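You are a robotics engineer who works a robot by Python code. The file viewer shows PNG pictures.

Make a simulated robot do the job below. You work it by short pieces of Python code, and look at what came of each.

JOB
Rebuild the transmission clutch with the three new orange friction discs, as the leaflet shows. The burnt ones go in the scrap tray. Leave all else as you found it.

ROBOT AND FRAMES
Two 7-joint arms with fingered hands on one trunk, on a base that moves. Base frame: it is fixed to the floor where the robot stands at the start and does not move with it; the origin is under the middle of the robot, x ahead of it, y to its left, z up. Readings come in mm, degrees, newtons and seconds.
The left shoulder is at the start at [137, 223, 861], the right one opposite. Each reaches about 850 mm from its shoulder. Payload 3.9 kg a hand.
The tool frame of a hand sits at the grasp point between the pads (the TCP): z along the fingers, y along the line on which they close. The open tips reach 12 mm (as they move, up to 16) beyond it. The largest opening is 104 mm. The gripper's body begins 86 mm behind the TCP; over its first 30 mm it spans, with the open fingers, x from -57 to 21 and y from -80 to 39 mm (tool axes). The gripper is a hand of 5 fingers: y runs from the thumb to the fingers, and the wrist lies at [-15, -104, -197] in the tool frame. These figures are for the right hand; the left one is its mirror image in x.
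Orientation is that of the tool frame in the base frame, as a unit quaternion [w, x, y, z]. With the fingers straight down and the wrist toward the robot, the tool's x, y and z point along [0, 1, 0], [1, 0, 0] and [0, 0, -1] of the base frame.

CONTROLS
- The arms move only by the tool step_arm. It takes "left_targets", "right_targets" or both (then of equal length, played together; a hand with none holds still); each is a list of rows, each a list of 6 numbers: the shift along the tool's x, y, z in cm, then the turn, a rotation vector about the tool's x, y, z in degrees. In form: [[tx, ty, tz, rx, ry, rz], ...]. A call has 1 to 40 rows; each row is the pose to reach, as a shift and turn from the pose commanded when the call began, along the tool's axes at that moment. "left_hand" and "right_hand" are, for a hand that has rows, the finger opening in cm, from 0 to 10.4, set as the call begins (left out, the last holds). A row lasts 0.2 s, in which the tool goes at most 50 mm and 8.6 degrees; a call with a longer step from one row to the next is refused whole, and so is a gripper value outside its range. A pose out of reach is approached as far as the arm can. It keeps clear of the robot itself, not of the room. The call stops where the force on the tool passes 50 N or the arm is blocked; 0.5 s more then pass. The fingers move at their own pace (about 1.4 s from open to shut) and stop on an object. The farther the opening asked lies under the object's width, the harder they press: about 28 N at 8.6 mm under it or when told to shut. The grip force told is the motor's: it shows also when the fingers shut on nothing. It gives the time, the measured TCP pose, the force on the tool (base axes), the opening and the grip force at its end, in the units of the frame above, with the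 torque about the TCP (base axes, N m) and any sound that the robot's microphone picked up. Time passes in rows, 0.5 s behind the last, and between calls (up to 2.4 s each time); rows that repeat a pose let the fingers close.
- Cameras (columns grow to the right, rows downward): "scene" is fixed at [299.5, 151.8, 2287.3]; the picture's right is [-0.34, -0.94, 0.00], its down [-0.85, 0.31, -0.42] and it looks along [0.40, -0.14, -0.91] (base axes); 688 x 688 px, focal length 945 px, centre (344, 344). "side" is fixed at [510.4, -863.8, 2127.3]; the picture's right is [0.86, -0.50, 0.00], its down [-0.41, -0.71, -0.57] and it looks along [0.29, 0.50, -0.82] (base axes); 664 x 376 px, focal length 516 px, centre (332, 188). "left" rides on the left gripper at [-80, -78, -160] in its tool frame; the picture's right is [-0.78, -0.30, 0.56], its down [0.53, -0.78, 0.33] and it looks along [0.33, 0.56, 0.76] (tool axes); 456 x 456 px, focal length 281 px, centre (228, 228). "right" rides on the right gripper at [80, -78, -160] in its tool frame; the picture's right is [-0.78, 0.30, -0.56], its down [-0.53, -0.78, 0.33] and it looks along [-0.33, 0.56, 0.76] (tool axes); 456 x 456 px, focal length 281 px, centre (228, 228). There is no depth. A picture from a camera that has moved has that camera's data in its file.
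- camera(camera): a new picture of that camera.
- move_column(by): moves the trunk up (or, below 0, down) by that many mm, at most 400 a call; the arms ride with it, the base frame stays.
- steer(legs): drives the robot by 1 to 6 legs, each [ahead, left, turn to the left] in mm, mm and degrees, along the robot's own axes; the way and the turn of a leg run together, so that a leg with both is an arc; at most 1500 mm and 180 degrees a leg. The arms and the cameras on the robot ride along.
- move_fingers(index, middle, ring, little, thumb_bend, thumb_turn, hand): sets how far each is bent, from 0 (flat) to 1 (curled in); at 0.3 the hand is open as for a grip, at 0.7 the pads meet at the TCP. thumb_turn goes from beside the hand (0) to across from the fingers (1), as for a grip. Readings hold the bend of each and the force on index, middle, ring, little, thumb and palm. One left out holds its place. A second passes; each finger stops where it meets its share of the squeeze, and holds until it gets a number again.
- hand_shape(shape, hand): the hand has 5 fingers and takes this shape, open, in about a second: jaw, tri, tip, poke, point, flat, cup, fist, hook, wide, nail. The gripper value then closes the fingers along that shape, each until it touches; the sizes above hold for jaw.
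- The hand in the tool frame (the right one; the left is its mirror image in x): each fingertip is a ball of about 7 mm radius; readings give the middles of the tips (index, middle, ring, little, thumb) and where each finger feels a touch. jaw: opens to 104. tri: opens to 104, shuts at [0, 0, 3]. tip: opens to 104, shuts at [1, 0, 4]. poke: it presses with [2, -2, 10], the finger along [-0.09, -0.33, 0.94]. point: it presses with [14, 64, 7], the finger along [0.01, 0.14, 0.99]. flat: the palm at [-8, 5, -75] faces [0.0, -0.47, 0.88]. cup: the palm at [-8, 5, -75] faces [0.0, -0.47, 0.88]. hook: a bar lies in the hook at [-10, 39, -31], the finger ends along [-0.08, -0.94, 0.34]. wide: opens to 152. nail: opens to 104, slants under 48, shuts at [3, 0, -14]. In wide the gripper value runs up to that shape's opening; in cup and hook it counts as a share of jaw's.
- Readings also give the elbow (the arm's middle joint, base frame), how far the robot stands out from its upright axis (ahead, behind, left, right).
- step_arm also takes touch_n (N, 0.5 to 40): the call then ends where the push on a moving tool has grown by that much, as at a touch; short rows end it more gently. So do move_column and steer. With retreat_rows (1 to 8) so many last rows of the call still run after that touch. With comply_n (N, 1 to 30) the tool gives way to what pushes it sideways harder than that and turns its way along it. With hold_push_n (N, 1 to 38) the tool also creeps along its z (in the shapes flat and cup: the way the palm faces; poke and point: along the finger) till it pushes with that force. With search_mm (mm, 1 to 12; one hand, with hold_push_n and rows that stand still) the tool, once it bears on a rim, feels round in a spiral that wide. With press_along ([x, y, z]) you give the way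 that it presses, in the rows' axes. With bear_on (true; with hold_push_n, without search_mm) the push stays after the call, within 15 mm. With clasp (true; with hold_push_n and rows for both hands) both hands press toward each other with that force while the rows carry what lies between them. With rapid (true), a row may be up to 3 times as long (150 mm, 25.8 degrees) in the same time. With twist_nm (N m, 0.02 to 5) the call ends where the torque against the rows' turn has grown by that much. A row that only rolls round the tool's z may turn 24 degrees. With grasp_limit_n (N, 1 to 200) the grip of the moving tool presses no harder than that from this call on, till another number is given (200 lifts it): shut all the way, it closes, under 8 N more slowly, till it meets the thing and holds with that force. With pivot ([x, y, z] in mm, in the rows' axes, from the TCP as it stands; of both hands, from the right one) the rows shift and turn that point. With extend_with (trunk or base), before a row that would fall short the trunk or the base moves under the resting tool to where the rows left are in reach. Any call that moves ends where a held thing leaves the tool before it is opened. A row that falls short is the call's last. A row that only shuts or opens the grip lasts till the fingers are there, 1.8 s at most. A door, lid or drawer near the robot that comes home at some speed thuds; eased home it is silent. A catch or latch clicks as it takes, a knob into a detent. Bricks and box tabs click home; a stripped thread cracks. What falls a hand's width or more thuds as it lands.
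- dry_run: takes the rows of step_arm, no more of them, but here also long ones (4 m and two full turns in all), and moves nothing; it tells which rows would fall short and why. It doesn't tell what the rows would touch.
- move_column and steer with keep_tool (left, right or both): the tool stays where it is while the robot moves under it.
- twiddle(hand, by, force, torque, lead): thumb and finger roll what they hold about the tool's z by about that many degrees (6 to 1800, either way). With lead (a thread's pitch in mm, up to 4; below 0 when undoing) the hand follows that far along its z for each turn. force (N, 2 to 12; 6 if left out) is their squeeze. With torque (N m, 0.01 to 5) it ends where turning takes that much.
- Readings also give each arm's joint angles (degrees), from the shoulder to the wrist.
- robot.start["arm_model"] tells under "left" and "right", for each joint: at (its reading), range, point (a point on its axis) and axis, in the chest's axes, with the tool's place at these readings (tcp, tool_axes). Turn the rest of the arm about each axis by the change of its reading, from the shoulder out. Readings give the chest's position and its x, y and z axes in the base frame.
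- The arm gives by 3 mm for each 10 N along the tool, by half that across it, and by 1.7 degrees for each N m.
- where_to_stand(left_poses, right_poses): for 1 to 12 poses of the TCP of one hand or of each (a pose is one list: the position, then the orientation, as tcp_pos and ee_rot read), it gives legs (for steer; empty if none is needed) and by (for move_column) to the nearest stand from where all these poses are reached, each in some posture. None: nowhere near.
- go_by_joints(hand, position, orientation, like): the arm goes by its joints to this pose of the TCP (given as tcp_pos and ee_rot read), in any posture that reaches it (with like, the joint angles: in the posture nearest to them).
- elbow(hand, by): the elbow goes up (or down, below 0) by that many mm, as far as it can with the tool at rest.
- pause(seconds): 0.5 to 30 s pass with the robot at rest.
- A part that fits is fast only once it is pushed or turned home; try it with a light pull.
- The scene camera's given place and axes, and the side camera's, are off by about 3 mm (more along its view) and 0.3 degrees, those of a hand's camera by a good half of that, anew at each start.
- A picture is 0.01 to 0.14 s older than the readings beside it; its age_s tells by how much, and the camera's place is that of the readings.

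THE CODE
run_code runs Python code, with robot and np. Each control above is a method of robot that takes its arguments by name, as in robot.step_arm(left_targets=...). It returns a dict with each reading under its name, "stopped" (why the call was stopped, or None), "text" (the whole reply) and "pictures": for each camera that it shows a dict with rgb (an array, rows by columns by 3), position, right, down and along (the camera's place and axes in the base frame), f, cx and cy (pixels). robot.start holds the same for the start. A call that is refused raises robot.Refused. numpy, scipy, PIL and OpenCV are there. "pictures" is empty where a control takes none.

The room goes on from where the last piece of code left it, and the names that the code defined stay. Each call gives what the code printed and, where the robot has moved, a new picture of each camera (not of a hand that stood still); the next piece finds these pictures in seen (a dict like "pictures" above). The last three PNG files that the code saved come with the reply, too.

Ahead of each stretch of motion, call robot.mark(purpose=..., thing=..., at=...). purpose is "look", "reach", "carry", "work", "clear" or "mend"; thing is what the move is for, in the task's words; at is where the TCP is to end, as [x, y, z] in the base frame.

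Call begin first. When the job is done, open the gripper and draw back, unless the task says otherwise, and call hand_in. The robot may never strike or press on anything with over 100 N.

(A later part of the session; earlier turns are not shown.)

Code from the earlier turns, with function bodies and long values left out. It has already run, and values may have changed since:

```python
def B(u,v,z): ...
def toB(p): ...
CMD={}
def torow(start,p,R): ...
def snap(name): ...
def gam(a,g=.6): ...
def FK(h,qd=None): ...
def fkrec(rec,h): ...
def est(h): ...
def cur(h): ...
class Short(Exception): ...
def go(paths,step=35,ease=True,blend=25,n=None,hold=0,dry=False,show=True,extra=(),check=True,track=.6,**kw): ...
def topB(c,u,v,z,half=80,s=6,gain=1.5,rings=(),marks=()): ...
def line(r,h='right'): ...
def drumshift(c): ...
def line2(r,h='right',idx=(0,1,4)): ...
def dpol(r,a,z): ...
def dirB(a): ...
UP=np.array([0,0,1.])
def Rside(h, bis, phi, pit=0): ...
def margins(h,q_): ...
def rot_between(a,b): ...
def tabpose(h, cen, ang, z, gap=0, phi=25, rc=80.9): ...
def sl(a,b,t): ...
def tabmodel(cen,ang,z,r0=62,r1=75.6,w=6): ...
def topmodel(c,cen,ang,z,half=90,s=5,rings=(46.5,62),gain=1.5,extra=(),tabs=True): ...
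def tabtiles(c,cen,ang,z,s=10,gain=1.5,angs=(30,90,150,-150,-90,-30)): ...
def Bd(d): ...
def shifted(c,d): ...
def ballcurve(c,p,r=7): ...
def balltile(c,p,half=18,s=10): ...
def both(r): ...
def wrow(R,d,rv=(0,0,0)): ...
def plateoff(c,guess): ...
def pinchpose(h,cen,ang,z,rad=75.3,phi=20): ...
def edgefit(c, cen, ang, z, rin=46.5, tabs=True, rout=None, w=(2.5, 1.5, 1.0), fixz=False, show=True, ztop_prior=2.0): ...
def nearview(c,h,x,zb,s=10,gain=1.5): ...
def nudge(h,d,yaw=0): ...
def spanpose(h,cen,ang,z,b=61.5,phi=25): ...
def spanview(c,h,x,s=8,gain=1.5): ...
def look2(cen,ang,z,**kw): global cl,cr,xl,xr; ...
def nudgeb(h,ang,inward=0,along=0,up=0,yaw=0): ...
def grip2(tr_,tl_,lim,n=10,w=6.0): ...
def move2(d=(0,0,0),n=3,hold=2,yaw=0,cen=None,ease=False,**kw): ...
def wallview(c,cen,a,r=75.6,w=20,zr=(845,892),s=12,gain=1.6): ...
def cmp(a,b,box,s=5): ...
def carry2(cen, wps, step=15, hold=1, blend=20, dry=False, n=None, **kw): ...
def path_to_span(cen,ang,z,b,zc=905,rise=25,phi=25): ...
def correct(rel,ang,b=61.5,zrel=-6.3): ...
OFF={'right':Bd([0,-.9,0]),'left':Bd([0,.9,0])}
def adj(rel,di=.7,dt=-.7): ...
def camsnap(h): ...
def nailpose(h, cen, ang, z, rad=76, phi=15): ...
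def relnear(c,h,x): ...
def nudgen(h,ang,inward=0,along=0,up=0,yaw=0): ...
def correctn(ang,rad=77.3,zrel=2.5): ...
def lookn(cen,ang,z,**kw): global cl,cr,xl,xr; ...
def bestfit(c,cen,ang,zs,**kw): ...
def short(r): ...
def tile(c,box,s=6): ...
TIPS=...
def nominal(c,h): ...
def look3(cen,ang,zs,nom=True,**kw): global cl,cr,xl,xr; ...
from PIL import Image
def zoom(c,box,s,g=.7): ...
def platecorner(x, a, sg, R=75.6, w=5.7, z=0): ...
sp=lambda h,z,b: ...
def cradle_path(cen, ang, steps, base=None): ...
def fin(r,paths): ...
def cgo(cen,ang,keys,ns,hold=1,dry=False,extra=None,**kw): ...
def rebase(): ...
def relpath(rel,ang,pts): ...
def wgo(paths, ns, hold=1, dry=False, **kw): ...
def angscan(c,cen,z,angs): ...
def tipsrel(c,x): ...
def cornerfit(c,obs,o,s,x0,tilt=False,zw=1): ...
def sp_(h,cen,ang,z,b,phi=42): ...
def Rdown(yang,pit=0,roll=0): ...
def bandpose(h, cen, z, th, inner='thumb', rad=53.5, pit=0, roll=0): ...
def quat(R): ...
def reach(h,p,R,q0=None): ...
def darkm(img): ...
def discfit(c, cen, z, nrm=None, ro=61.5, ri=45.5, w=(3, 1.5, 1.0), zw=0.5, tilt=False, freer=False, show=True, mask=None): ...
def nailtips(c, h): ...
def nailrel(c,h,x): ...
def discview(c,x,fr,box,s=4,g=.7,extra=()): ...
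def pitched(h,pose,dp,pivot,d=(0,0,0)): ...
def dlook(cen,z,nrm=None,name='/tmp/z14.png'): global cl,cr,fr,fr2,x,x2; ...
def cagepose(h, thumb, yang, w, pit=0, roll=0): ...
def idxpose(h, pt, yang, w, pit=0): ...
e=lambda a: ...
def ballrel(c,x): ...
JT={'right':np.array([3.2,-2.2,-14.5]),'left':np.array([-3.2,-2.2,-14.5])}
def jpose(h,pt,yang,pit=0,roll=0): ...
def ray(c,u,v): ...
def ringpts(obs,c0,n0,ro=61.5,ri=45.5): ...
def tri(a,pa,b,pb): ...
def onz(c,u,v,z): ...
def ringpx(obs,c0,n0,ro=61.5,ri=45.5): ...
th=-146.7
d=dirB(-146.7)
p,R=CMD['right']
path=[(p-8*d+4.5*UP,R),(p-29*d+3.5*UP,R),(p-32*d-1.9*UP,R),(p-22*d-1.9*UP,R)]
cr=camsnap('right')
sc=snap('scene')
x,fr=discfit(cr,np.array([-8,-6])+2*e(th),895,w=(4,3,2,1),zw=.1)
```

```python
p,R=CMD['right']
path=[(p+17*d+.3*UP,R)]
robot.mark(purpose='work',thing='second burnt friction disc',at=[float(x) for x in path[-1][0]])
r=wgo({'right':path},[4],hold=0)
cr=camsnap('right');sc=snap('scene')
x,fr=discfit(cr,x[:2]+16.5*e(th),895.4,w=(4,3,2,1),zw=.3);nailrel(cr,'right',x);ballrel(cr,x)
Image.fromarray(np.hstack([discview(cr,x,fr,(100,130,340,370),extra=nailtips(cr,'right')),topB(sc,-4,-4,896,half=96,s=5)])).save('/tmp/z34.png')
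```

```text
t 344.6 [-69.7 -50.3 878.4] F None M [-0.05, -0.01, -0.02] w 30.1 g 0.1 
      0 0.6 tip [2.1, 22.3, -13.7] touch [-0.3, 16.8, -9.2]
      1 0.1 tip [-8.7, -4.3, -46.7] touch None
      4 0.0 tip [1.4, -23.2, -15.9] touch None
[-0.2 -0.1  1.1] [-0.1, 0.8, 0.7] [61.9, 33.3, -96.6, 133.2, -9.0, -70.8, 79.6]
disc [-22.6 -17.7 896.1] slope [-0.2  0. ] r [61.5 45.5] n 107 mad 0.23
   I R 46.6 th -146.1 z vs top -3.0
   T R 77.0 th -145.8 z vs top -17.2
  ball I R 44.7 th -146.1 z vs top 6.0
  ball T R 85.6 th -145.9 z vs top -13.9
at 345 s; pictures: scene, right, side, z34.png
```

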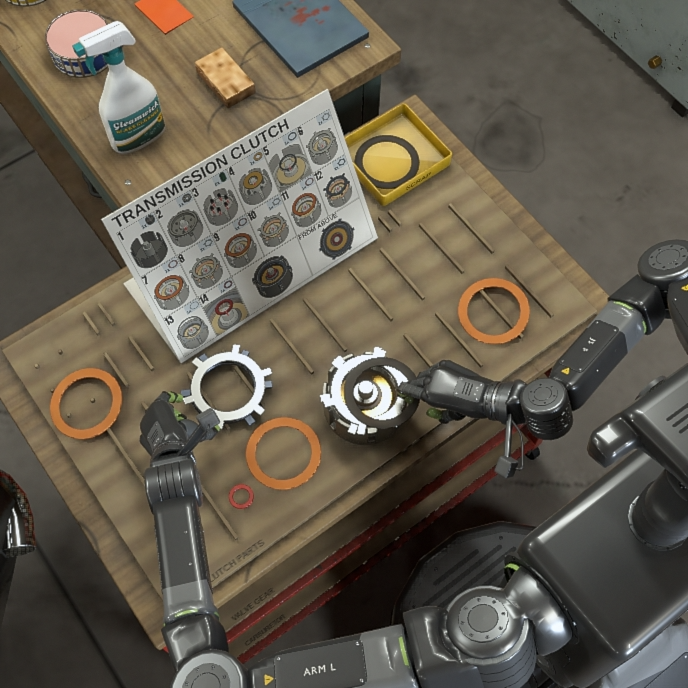

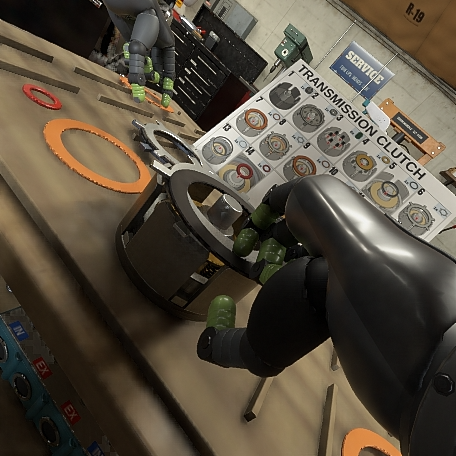

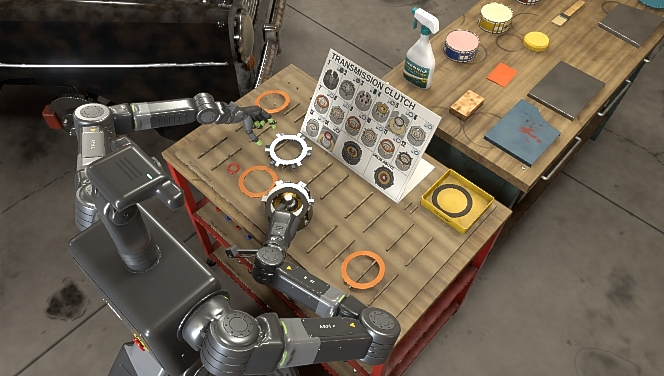

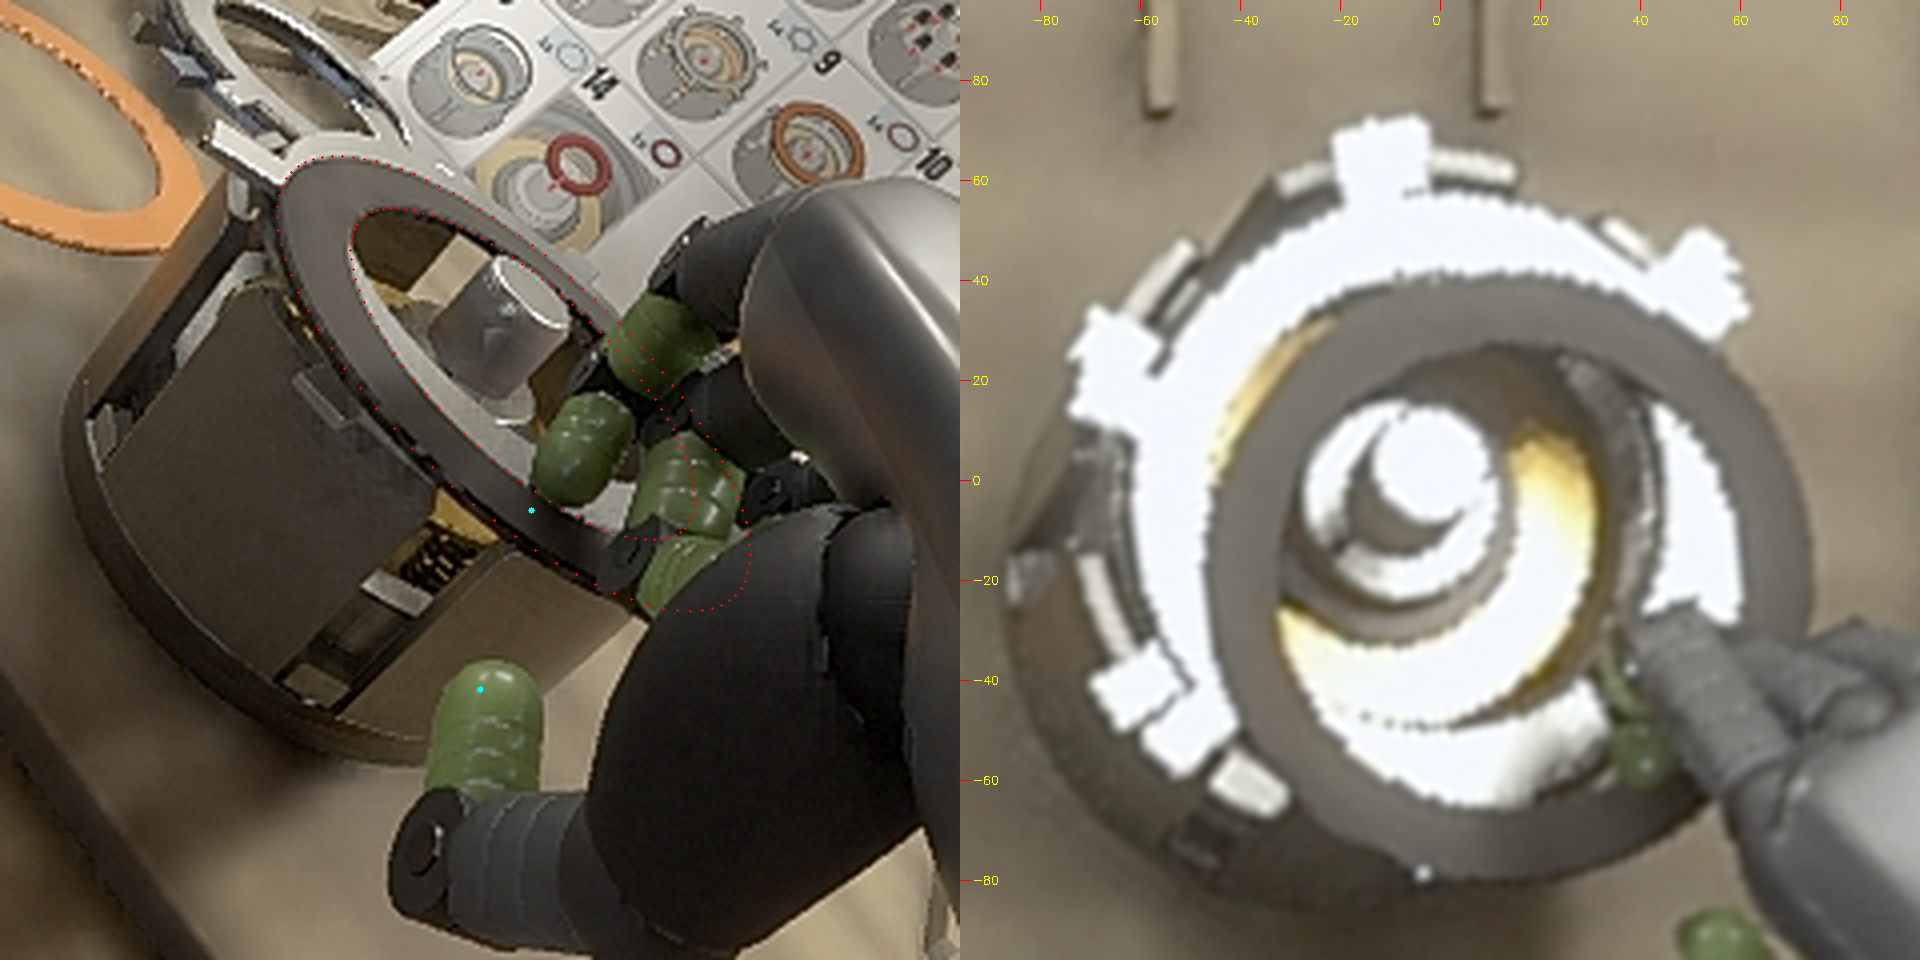

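```python
p,R=CMD['right'];TB=[2.0,-23.2,-15.5]
a=(p-31*d-.3*UP,R)
b=pitched('right',a,8,TB,14*UP);c_=pitched('right',a,26,TB,27*UP-1.5*d)
robot.mark(purpose='reach',thing='second burnt friction disc',at=[float(x) for x in c_[0]])
r=wgo({'right':[a,b,c_]},[5,2,3],hold=0)
cr=camsnap('right')
x,fr=discfit(cr,x[:2]-2*e(th),907,nrm=.2*-e(th),tilt=True,w=(5,4,3,2,1),zw=.05);ballrel(cr,x)
Image.fromarray(discview(cr,x,fr,(100,130,340,370))).save('/tmp/z35.png')
```

```text
t 347.3 [-45.8 -34.1 893.5] F None M [0.03, 0.02, -0.01] w 30.0 g 0.0 
      0 0.0 tip [2.1, 22.3, -13.7] touch None
      1 0.0 tip [-8.7, -4.3, -46.7] touch None
      4 0.3 tip [1.4, -23.2, -15.9] touch None
[-0.3  0.4  1.5] [-0.1, -0.9, -0.3] [77.9, 23.4, -88.8, 120.0, 39.1, -75.3, 67.2]
disc [-24.  -16.7 910. ] slope [11.2  9.3] r [61.5 45.5] n 93 mad 0.27
  ball I R 6.4 th -132.9 z vs top -0.7
  ball T R 51.8 th -144.2 z vs top -0.9
at 347 s; pictures: scene, right, side, z35.png
```

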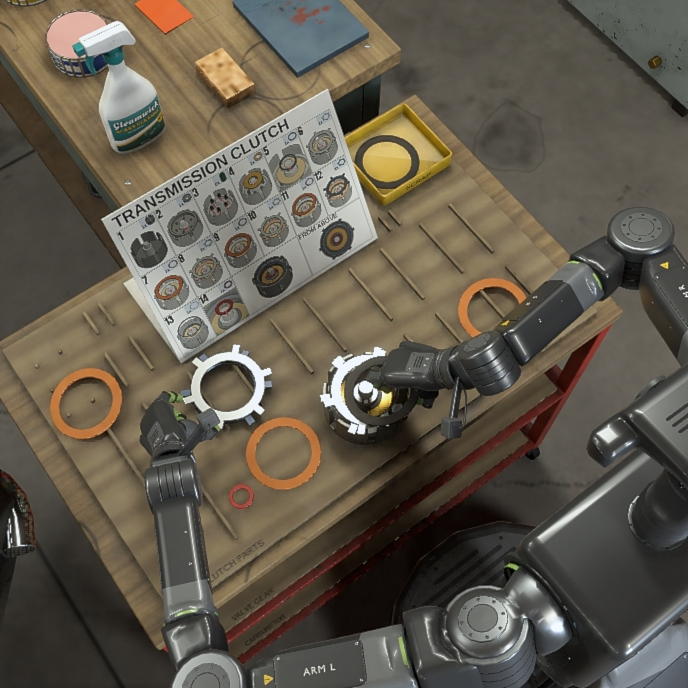

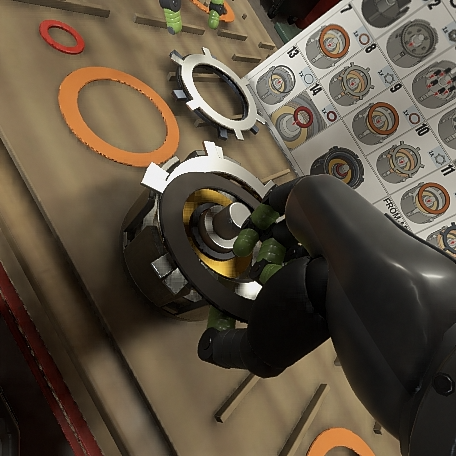

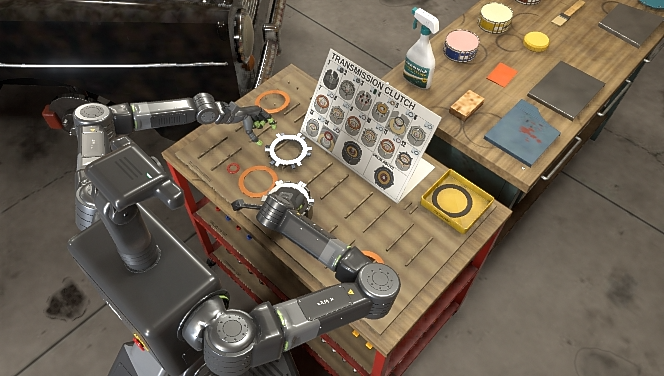

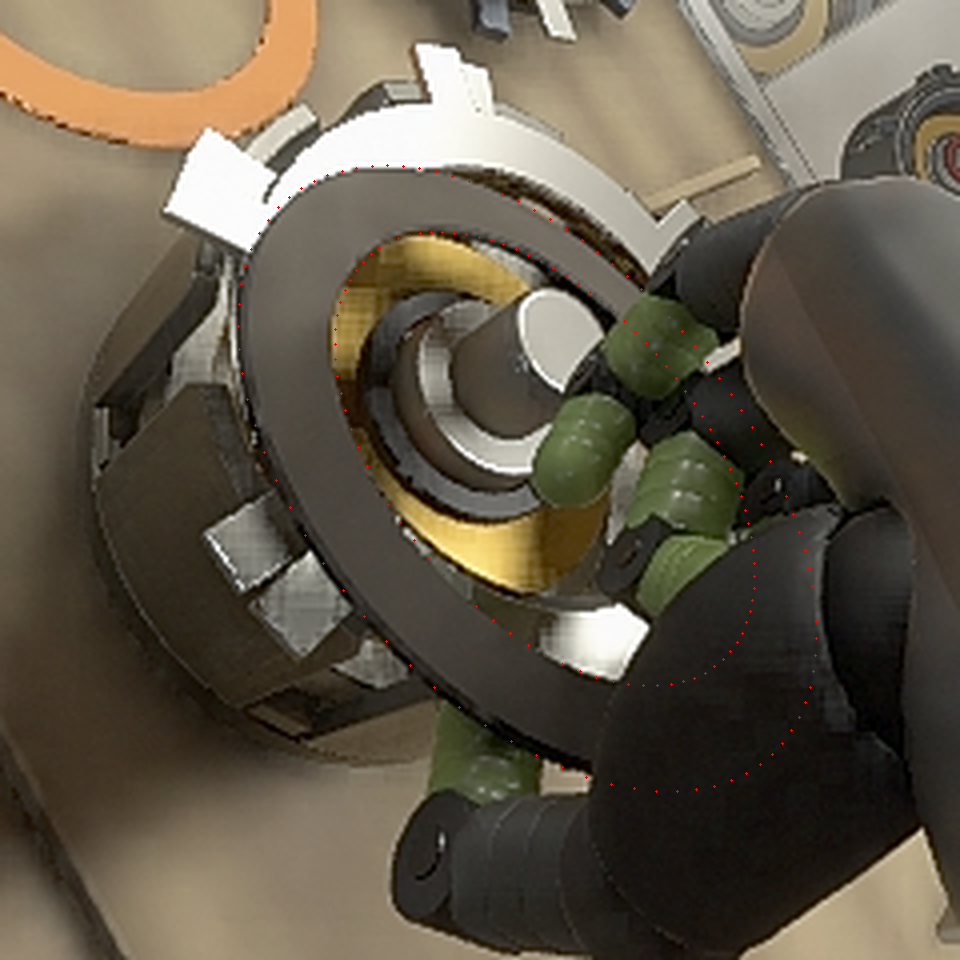

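```python
p1=pitched('right',CMD['right'],5,TB,0*UP)
p2=(p1[0]+3*d+1*UP,p1[1])
robot.mark(purpose='reach',thing='second burnt friction disc',at=[float(x) for x in p2[0]])
r=wgo({'right':[p1,p2]},[2,2],hold=2,right_hand=0,grasp_limit_n=8)
cr=camsnap('right')
x,fr=discfit(cr,x[:2]-11*e(th),x[2],nrm=x[3:5],tilt=True,w=(6,4,3,2,1),zw=.05);ballrel(cr,x)
print(toB(CMD['right'][0]+CMD['right'][1].apply(JT['right'])))
Image.fromarray(discview(cr,x,fr,(100,130,340,370))).save('/tmp/z36.png')
```

```text
t 348.9 [-50.2 -36.9 892.3] F [-0.23, -0.28, -0.22] M [-0.02, -0.04, 0.03] w 0.0 g 3.4 
      0 0.1 tip [4.6, 4.5, -14.2] touch None
      1 0.1 tip [-8.7, -4.3, -46.7] touch None
      4 0.5 tip [2.5, -9.3, -14.9] touch [-0.3, -24.2, -28.5]
[-1.  -0.   1.3] [-0.6, -1.0, 0.4] [80.3, 22.1, -88.9, 117.9, 45.9, -76.6, 65.7]
disc [-16.   -9.1 909.4] slope [15.   9.1] r [61.5 45.5] n 79 mad 0.37
  ball I R 39.4 th -145.5 z vs top -2.4
  ball T R 53.3 th -143.6 z vs top -1.2
[-52.30889906 -35.09845539 905.53779807]
at 349 s; pictures: scene, right, side, z36.png
```

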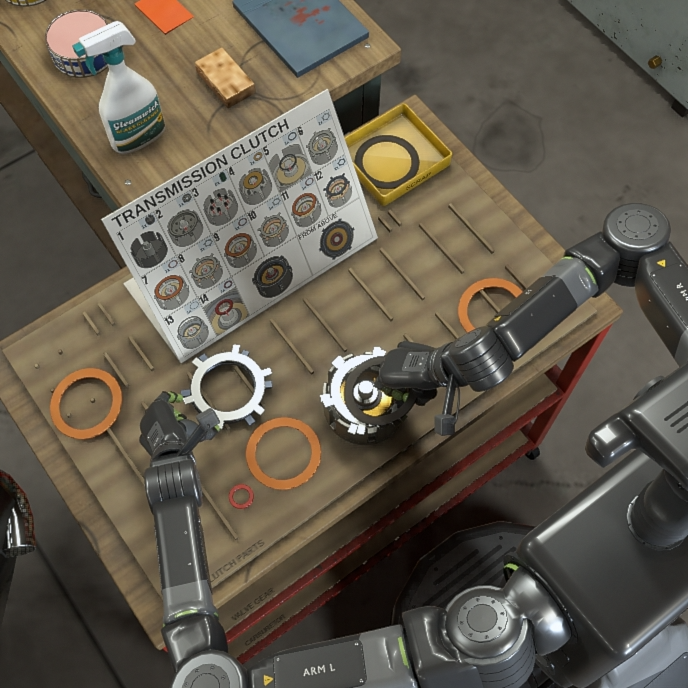

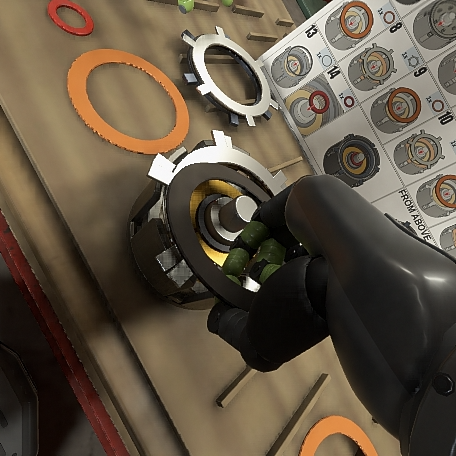

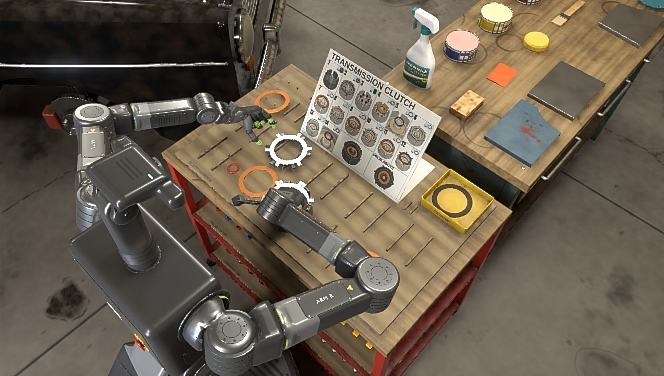

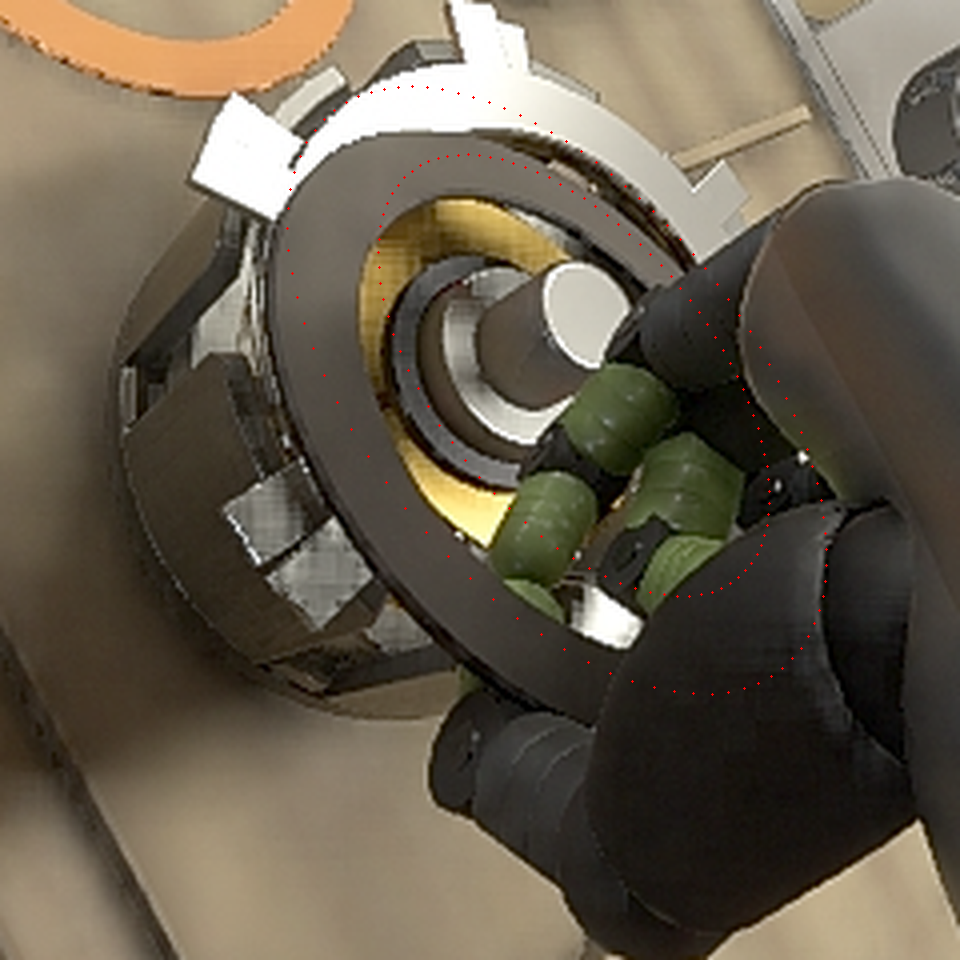

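```python
path=[jpose('right',(-45,-30,940),33,-2),jpose('right',(-23,-16,972),33,-6),jpose('right',(8,4,990),33,-8),jpose('right',(22,2,1020),30,-8)]
robot.mark(purpose='carry',thing='second burnt friction disc',at=[float(x) for x in path[-1][0]])
r=wgo({'right':path},[3,3,3,3],hold=0)
cr=camsnap('right');sc=snap('scene')
Image.fromarray(np.hstack([zoom(cr,(60,150,340,430),3),topB(sc,-4,-4,892.5,half=84,s=5)])).save('/tmp/z37.png')
```

```text
t 351.9 [  25.9    2.  1007.1] F None M [0.0, 0.0, -0.02] w 0.0 g 7.9 
      0 0.0 tip [6.7, 1.2, -13.5] touch None
      1 0.7 tip [-8.9, -1.9, -59.2] touch [-7.5, -2.3, -33.2]
      4 0.1 tip [3.2, -7.4, -15.0] touch None
[-1.3  1.6  1.1] [0.3, 1.0, -0.4] [89.8, 16.3, -80.1, 107.0, 50.0, -77.3, 61.9]
at 352 s; pictures: scene, right, side, z37.png
```

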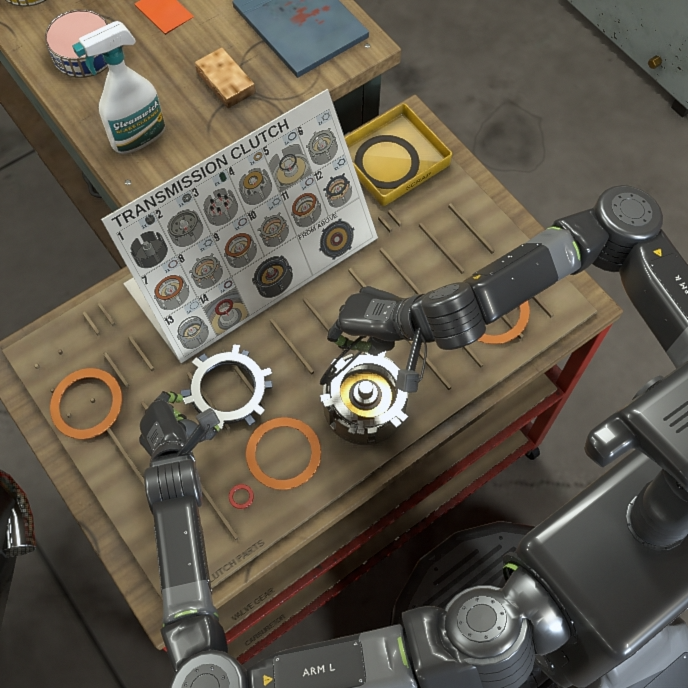

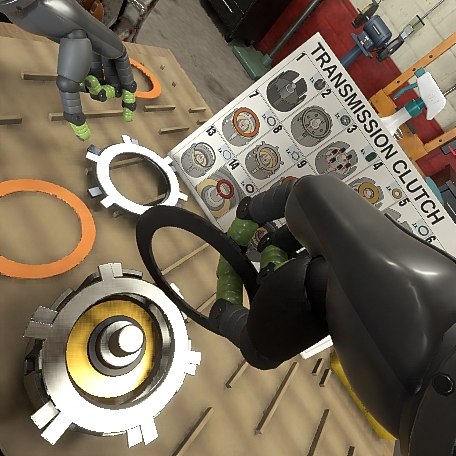

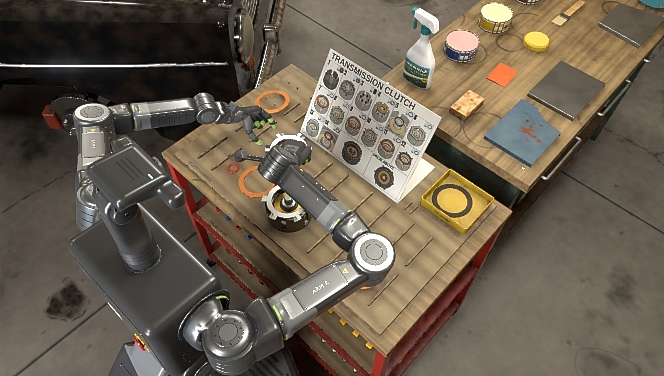

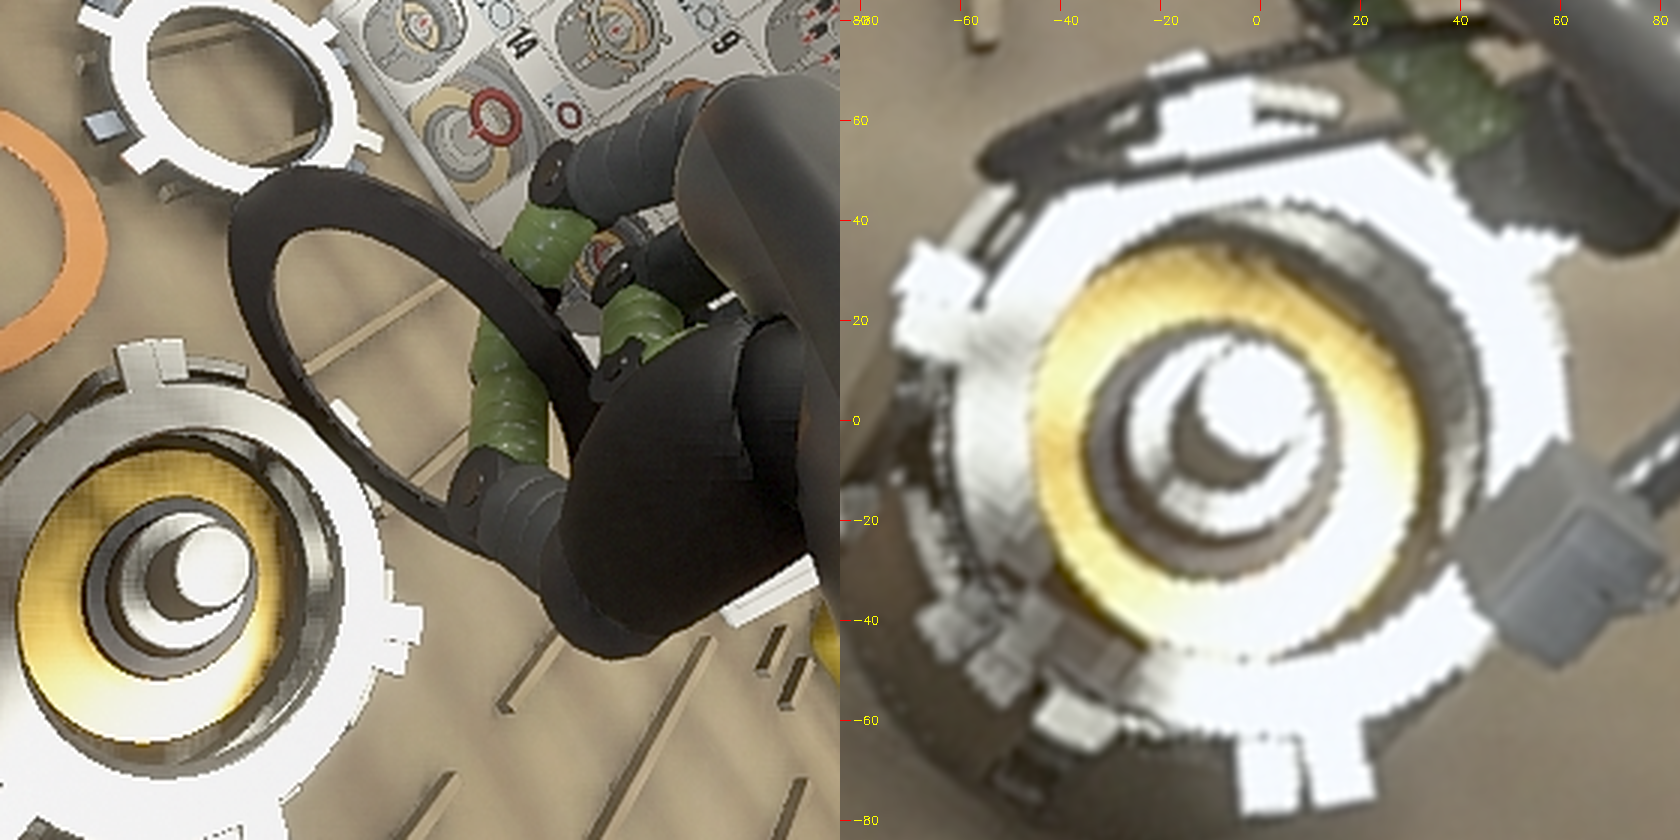

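```python
x8=angscan(cr,[-6.5,-5],892.5,np.arange(38,46,1.5));x8=edgefit(cr,x8[:2],x8[3],892.5,rin=46.5)
path=[jpose('right',(120,-150,1005),20,-12),jpose('right',(205,-290,980),10,-20),jpose('right',(285,-345,972),8,-27),jpose('right',(360,-352,962),8,-35)]
print([reach('right',*p,q0=[75,25,-85,60,60,-25,20]) for p in path])
robot.mark(purpose='carry',thing='second burnt friction disc',at=[float(x) for x in path[-1][0]])
r=wgo({'right':path},[6,5,3,4],hold=0)
cr=camsnap('right');sc=snap('scene')
Image.fromarray(np.hstack([zoom(sc,(330,70,490,230),5),zoom(cr,(0,180,300,447),3)[:800]])).save('/tmp/z38.png')
```

```text
scan [ -5.   -2.8 892.5  42.5] (59, 0.16)
fit u,v,z,ang [ -4.94  -2.83 892.31  42.5 ] n 89 mad 0.15
[(array([ 87.,  37., -81., 103.,  50., -63.,  53.]), np.float64(0.0)), (array([ 79.,  47., -76.,  90.,  43., -47.,  46.]), np.float64(0.0)), (array([ 78.,  41., -76.,  68.,  46., -31.,  36.]), np.float64(0.0)), (array([ 80.,  26., -80.,  36.,  72., -11.,   8.]), np.float64(0.0))]
t 356.6 [ 369.9 -354.8  953.5] F None M [-0.03, 0.01, -0.02] w 0.0 g 7.6 
      0 0.1 tip [6.7, 1.2, -13.5] touch None
      1 1.6 tip [-8.9, -1.9, -59.2] touch [-6.9, 1.4, -32.4]
      4 0.0 tip [3.2, -7.4, -15.0] touch None
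[-0.6 -0.2  2.1] [0.0, -0.3, -0.5] [81.0, 28.2, -82.2, 40.1, 60.7, -11.9, 21.6]
at 357 s; pictures: scene, right, side, z38.png
```

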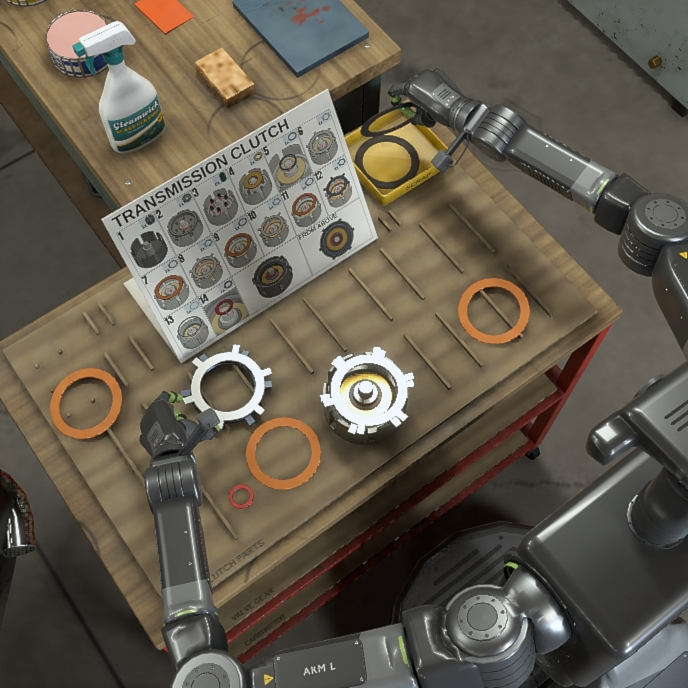

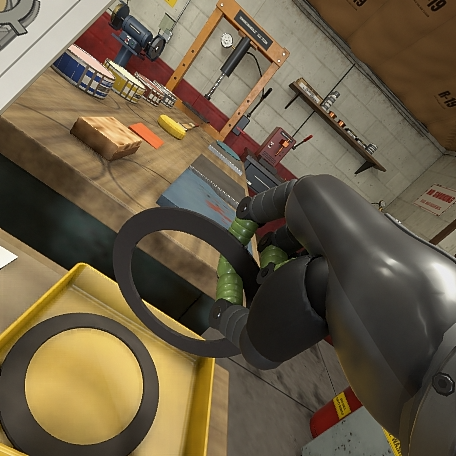

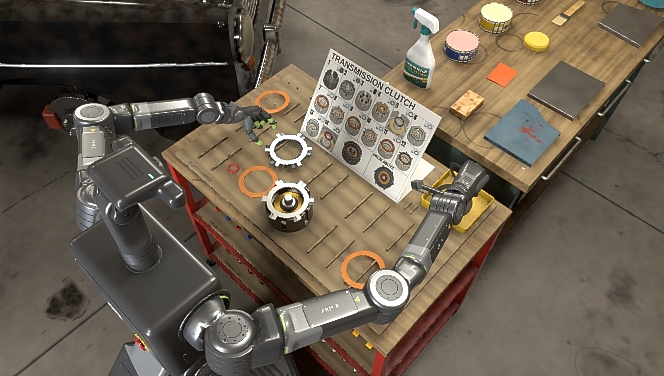

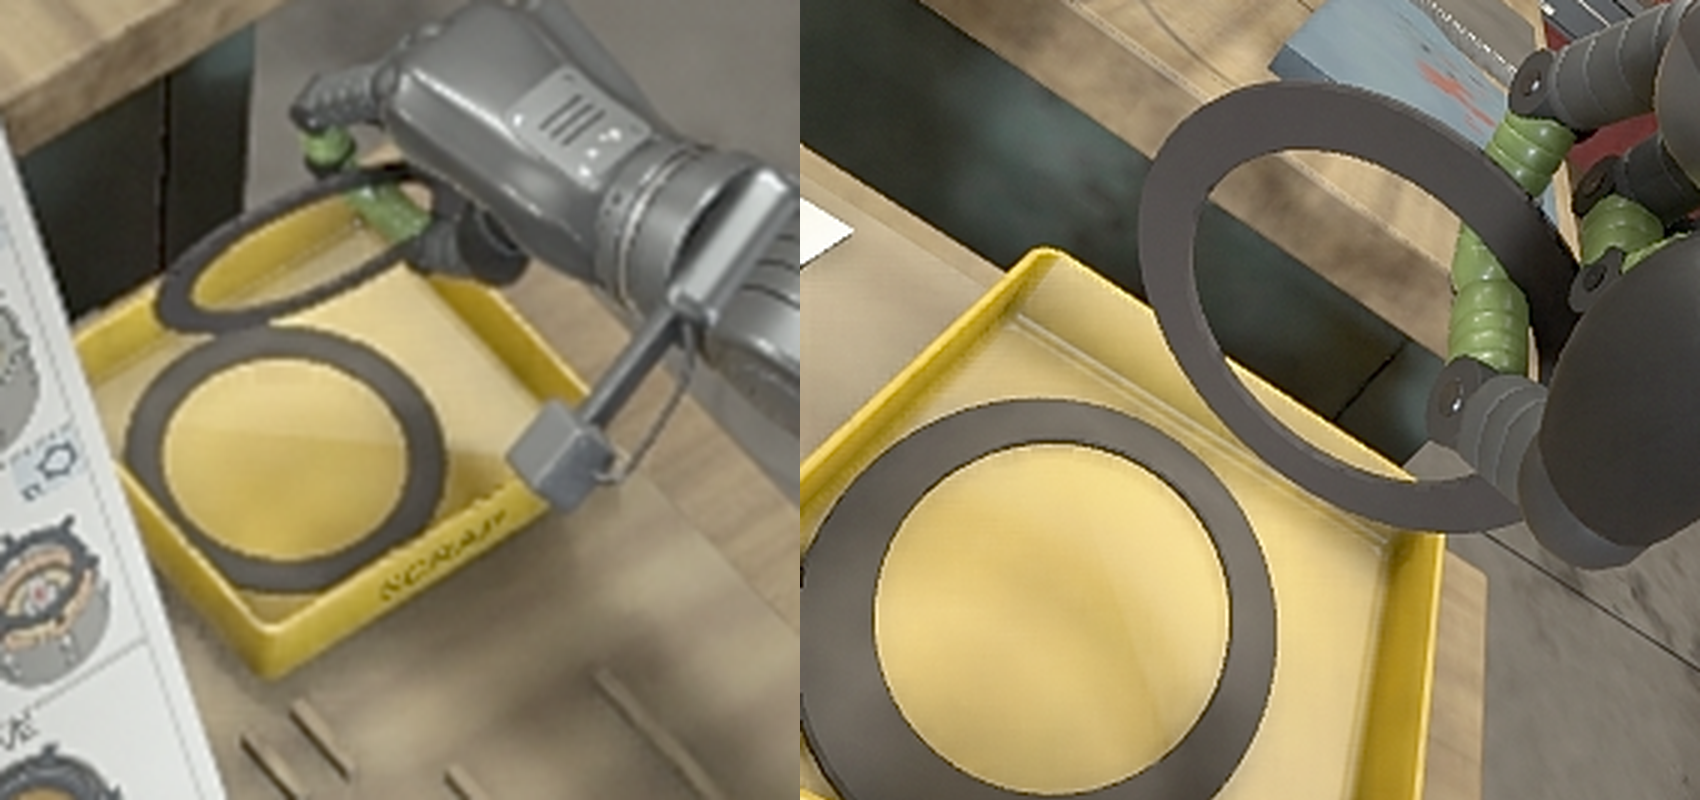

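```python
obs=[(cr,(0,180),3,[(338,230),(380,125),(480,82),(600,102),(680,150),(370,360),(460,460),(560,515),(660,532)],[(393,245),(420,180),(500,149),(600,175),(660,222),(430,365),(520,440),(620,480)]),
     (sc,(330,70),5,[(155,310),(200,245),(300,182),(200,337),(330,303)],[(190,297),(240,238),(300,207),(240,310),(350,268)])]
c3,n3=ringpx(obs,B(378,-345,928),dirB(0)*.9+UP*.3)
x,fr=discfit(cr,[358,-332],823,tilt=True,zw=.05,w=(6,4,2,1))
```

```text
centre [ 374.3 -339.8  928.8] normal [ 0.94 -0.23  0.25] rms px 0.95 lowest [ 389.5 -343.4  869.3] highest [ 359.1 -336.1  988.3] v range -400.0 -280.0
disc [ 366.8 -330.2  819.2] slope [-0.4 -0. ] r [61.5 45.5] n 131 mad 0.12
at 357 s; pictures: none, as the robot has not moved
```

```python
path=[jpose('right',(374,-356,935),8,-39),jpose('right',(372,-355,912),9,-38),jpose('right',(358,-353,893),10,-31),jpose('right',(344,-351,874),10,-24),jpose('right',(338,-350,861),9,-20)]
print([reach('right',*p) for p in path])
robot.mark(purpose='carry',thing='second burnt friction disc',at=[float(x) for x in path[-1][0]])
r=wgo({'right':path},[3,2,2,2,2],hold=0)
cr=camsnap('right');sc=snap('scene')
Image.fromarray(np.hstack([zoom(sc,(330,70,490,230),5),zoom(cr,(60,130,327,397),3)[:800]])).save('/tmp/z39.png')
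```

```text
[(array([  84.,   18., -117.,   21.,   54.,    8.,   59.]), np.float64(0.1)), (array([  80.,   13., -120.,    9.,   39.,   14.,   78.]), np.float64(1.0)), (array([ 73.,  16., -50.,  17.,  94., -17., -45.]), np.float64(0.2)), (array([ 74.,  17., -62.,  19.,  87., -21., -28.]), np.float64(0.1)), (array([ 75.,  15., -63.,  16.,  85., -24., -25.]), np.float64(0.1))]
t 359.3 [ 344.7 -352.9  850. ] F None M [0.02, 0.03, 0.02] w 0.0 g 8.1 
      0 0.1 tip [5.7, 3.6, -14.1] touch None
      1 0.0 tip [-8.9, -2.6, -57.9] touch None
      4 0.0 tip [1.7, -5.9, -14.5] touch None
[-0.7  0.   1.9] [-0.1, -1.0, -0.6] [75.5, 18.5, -73.9, 21.5, 88.7, -22.0, -17.0]
at 359 s; pictures: scene, right, side, z39.png
```

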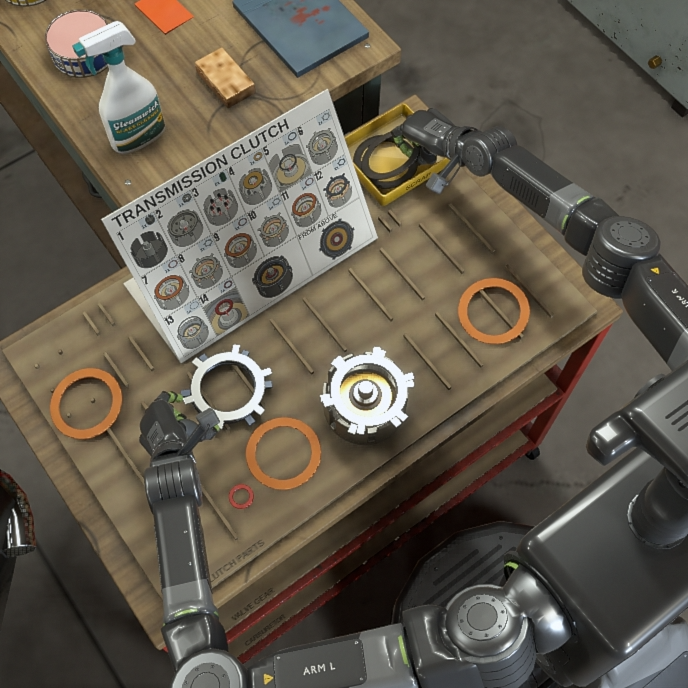

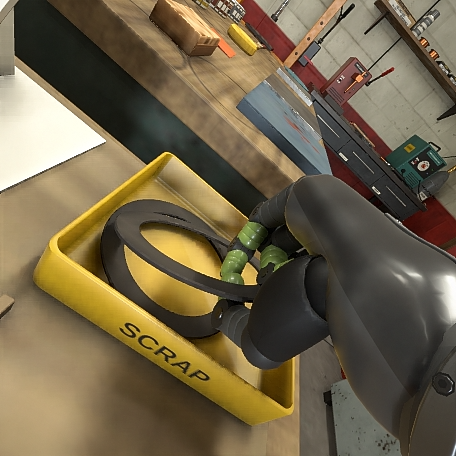

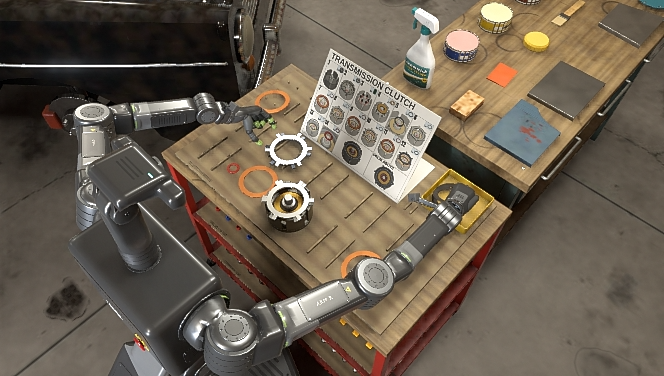

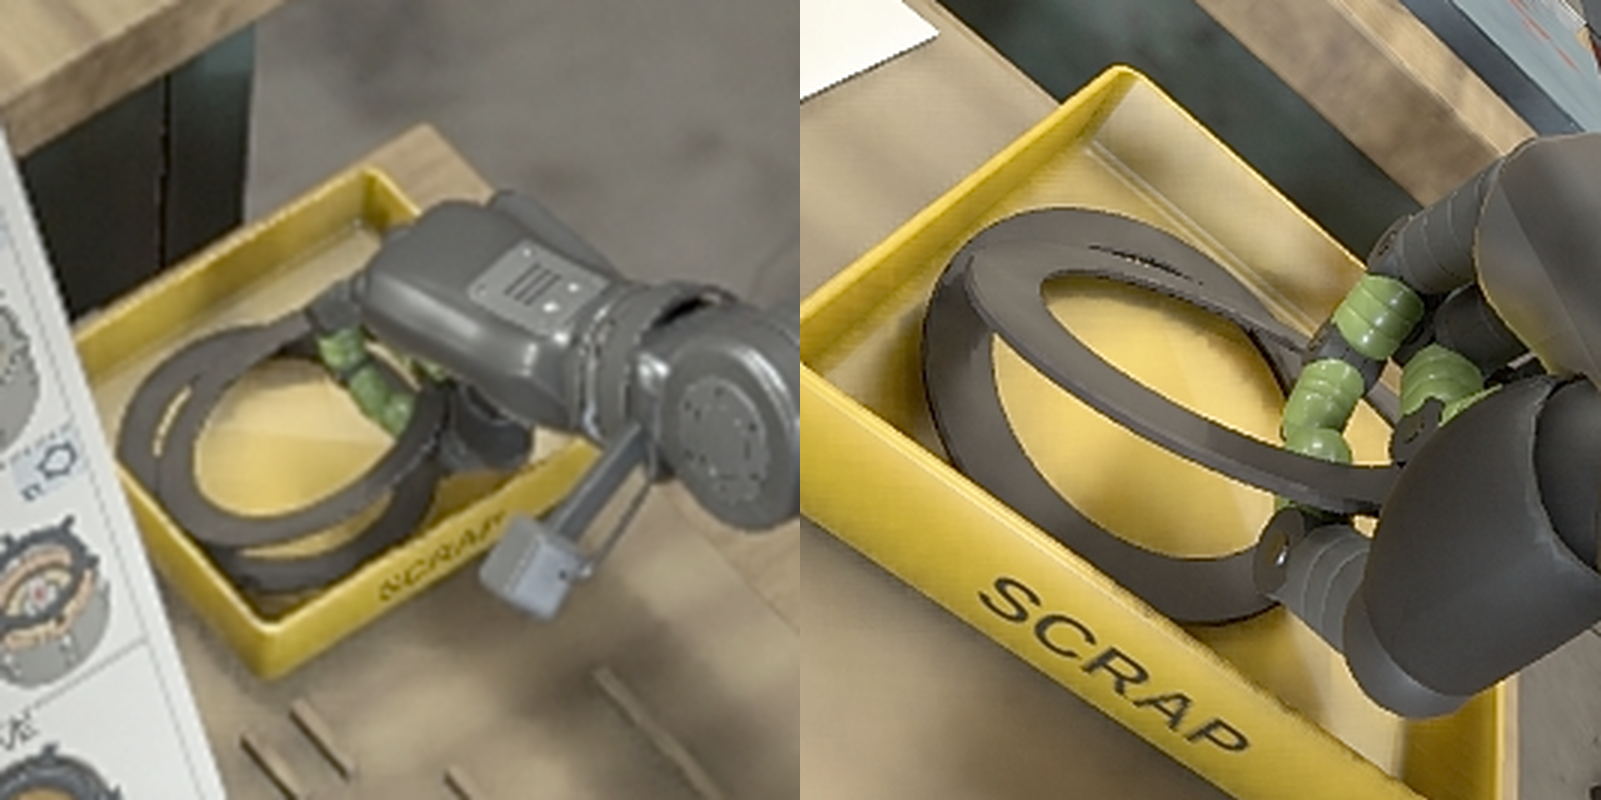

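```python
obs=[(cr,(60,130),3,[(170,275),(230,350),(330,420),(450,470),(570,500)],[(243,290),(290,345),(380,405),(480,448),(560,465),(300,280),(400,303)]),
     (sc,(330,70),5,[(160,480),(180,425),(240,545),(320,530),(400,475),(445,405)],[(192,470),(215,410),(270,362),(250,520),(330,495),(400,440)])]
c3,n3=ringpx(obs,B(358,-333,850),dirB(0)*.5+UP*.85)
x,fr=discfit(cr,[367,-329],819.2,w=(4,3,2,1))
```

```text
centre [ 359.5 -332.8  850.1] normal [0.44 0.27 0.86] rms px 0.73 lowest [ 404.2 -305.   818.4] highest [ 314.7 -360.6  881.8] v range -392.0 -274.0
disc [ 367.9 -328.3  821.4] slope [-0.1  0. ] r [61.5 45.5] n 111 mad 0.16
at 359 s; pictures: none, as the robot has not moved
```

```python
for pt,ya,pit in(((343,-372,864),20,-20),((343,-372,864),30,-20),((343,-372,864),30,-28),((338,-375,864),25,-20),((335,-378,864),20,-15),((330,-380,864),20,-10),((335,-378,864),10,-15)):
    print(pt,ya,pit,reach('right',*jpose('right',pt,ya,pit)))
p,R=jpose('right',(343,-372,864),35,-8)
print(robot.dry_run(right_targets=[torow(CMD['right'],p,R)])['text'])
```

```text
(343, -372, 864) 20 -20 (array([ 76.,  15., -55.,   7., 105., -30., -59.]), np.float64(17.3))
(343, -372, 864) 30 -20 (array([ 76.,  16., -51.,   7., 109., -36., -71.]), np.float64(30.3))
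(343, -372, 864) 30 -28 (array([ 73.,  17., -43.,   7., 115., -35., -83.]), np.float64(26.3))
(338, -375, 864) 25 -20 (array([ 76.,  16., -52.,   7., 108., -34., -66.]), np.float64(20.5))
(335, -378, 864) 20 -15 (array([ 77.,  15., -59.,   7., 101., -33., -52.]), np.float64(17.4))
(330, -380, 864) 20 -10 (array([ 79.,  15., -63.,   7.,  98., -36., -46.]), np.float64(20.0))
(335, -378, 864) 10 -15 (array([ 78.,  14., -66.,   7.,  96., -29., -35.]), np.float64(7.3))
right hand would fall short: row 1 (row 1: the arm is stretched; short by 19.0 mm and 24.0 degrees; the last pose is in reach with the trunk moved by -150.0 mm; with extend_with the robot looks for a place from which the rows are in reach)
right fingertips at the last pose, as now bent (base frame): [[1259.0, -337.0, 867.0], [1262.0, -355.0, 910.0], [1274.0, -366.0, 917.0], [1282.0, -375.0, 923.0], [1256.0, -346.0, 867.0]]
at 361 s; pictures: scene, side
```

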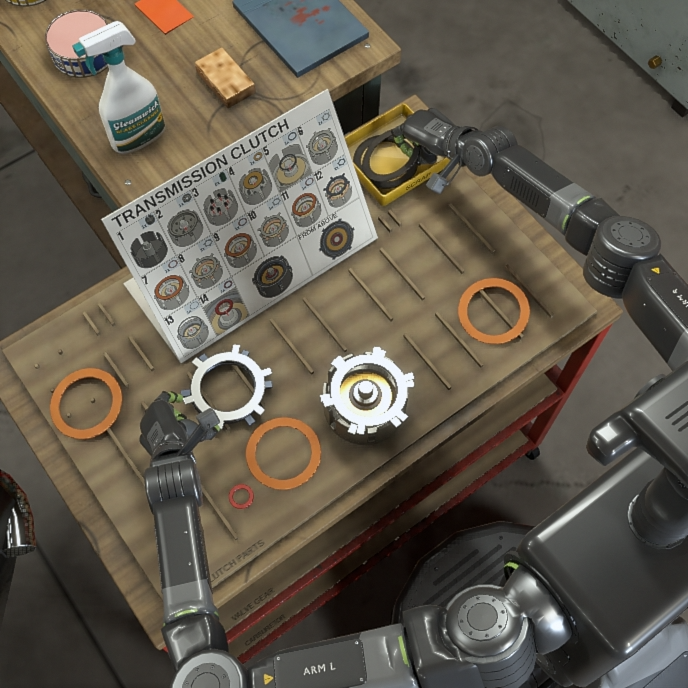

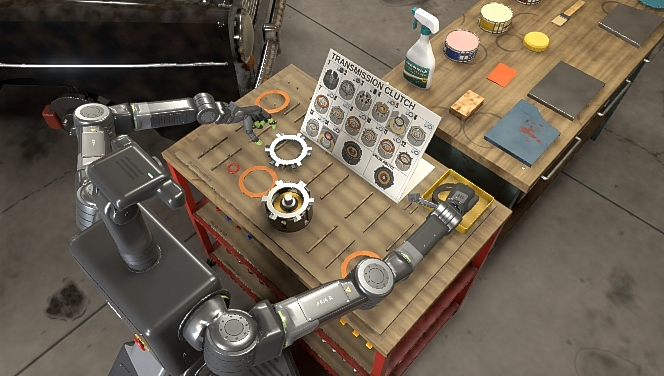

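```python
import inspect
print(JT,OFF,TIPS)
cs=snap('scene');cd=snap('side');cr=camsnap('right')
Image.fromarray(gam(cs['rgb'],.8)).resize((1376,1376),Image.LANCZOS).save('/tmp/k1.png')
Image.fromarray(gam(cd['rgb'],.8)).resize((1328,752),Image.LANCZOS).save('/tmp/k2.png')
Image.fromarray(gam(cr['rgb'],.8)).resize((912,912),Image.LANCZOS).save('/tmp/k3.png')
```

```text
{'right': array([  3.2,  -2.2, -14.5]), 'left': array([ -3.2,  -2.2, -14.5])} {'right': array([ 0.25410731, -0.86338258,  0.        ]), 'left': array([-0.25410731,  0.86338258,  0.        ])} {'right': (array([-0.5, 38.7,  4. ]), array([  0.3, -38.7,   3.2])), 'left': (array([ 0.3, 38.7,  4. ]), array([ -0.5, -38.7,   3.2]))}
at 364 s; pictures: k1.png, k2.png, k3.png
```

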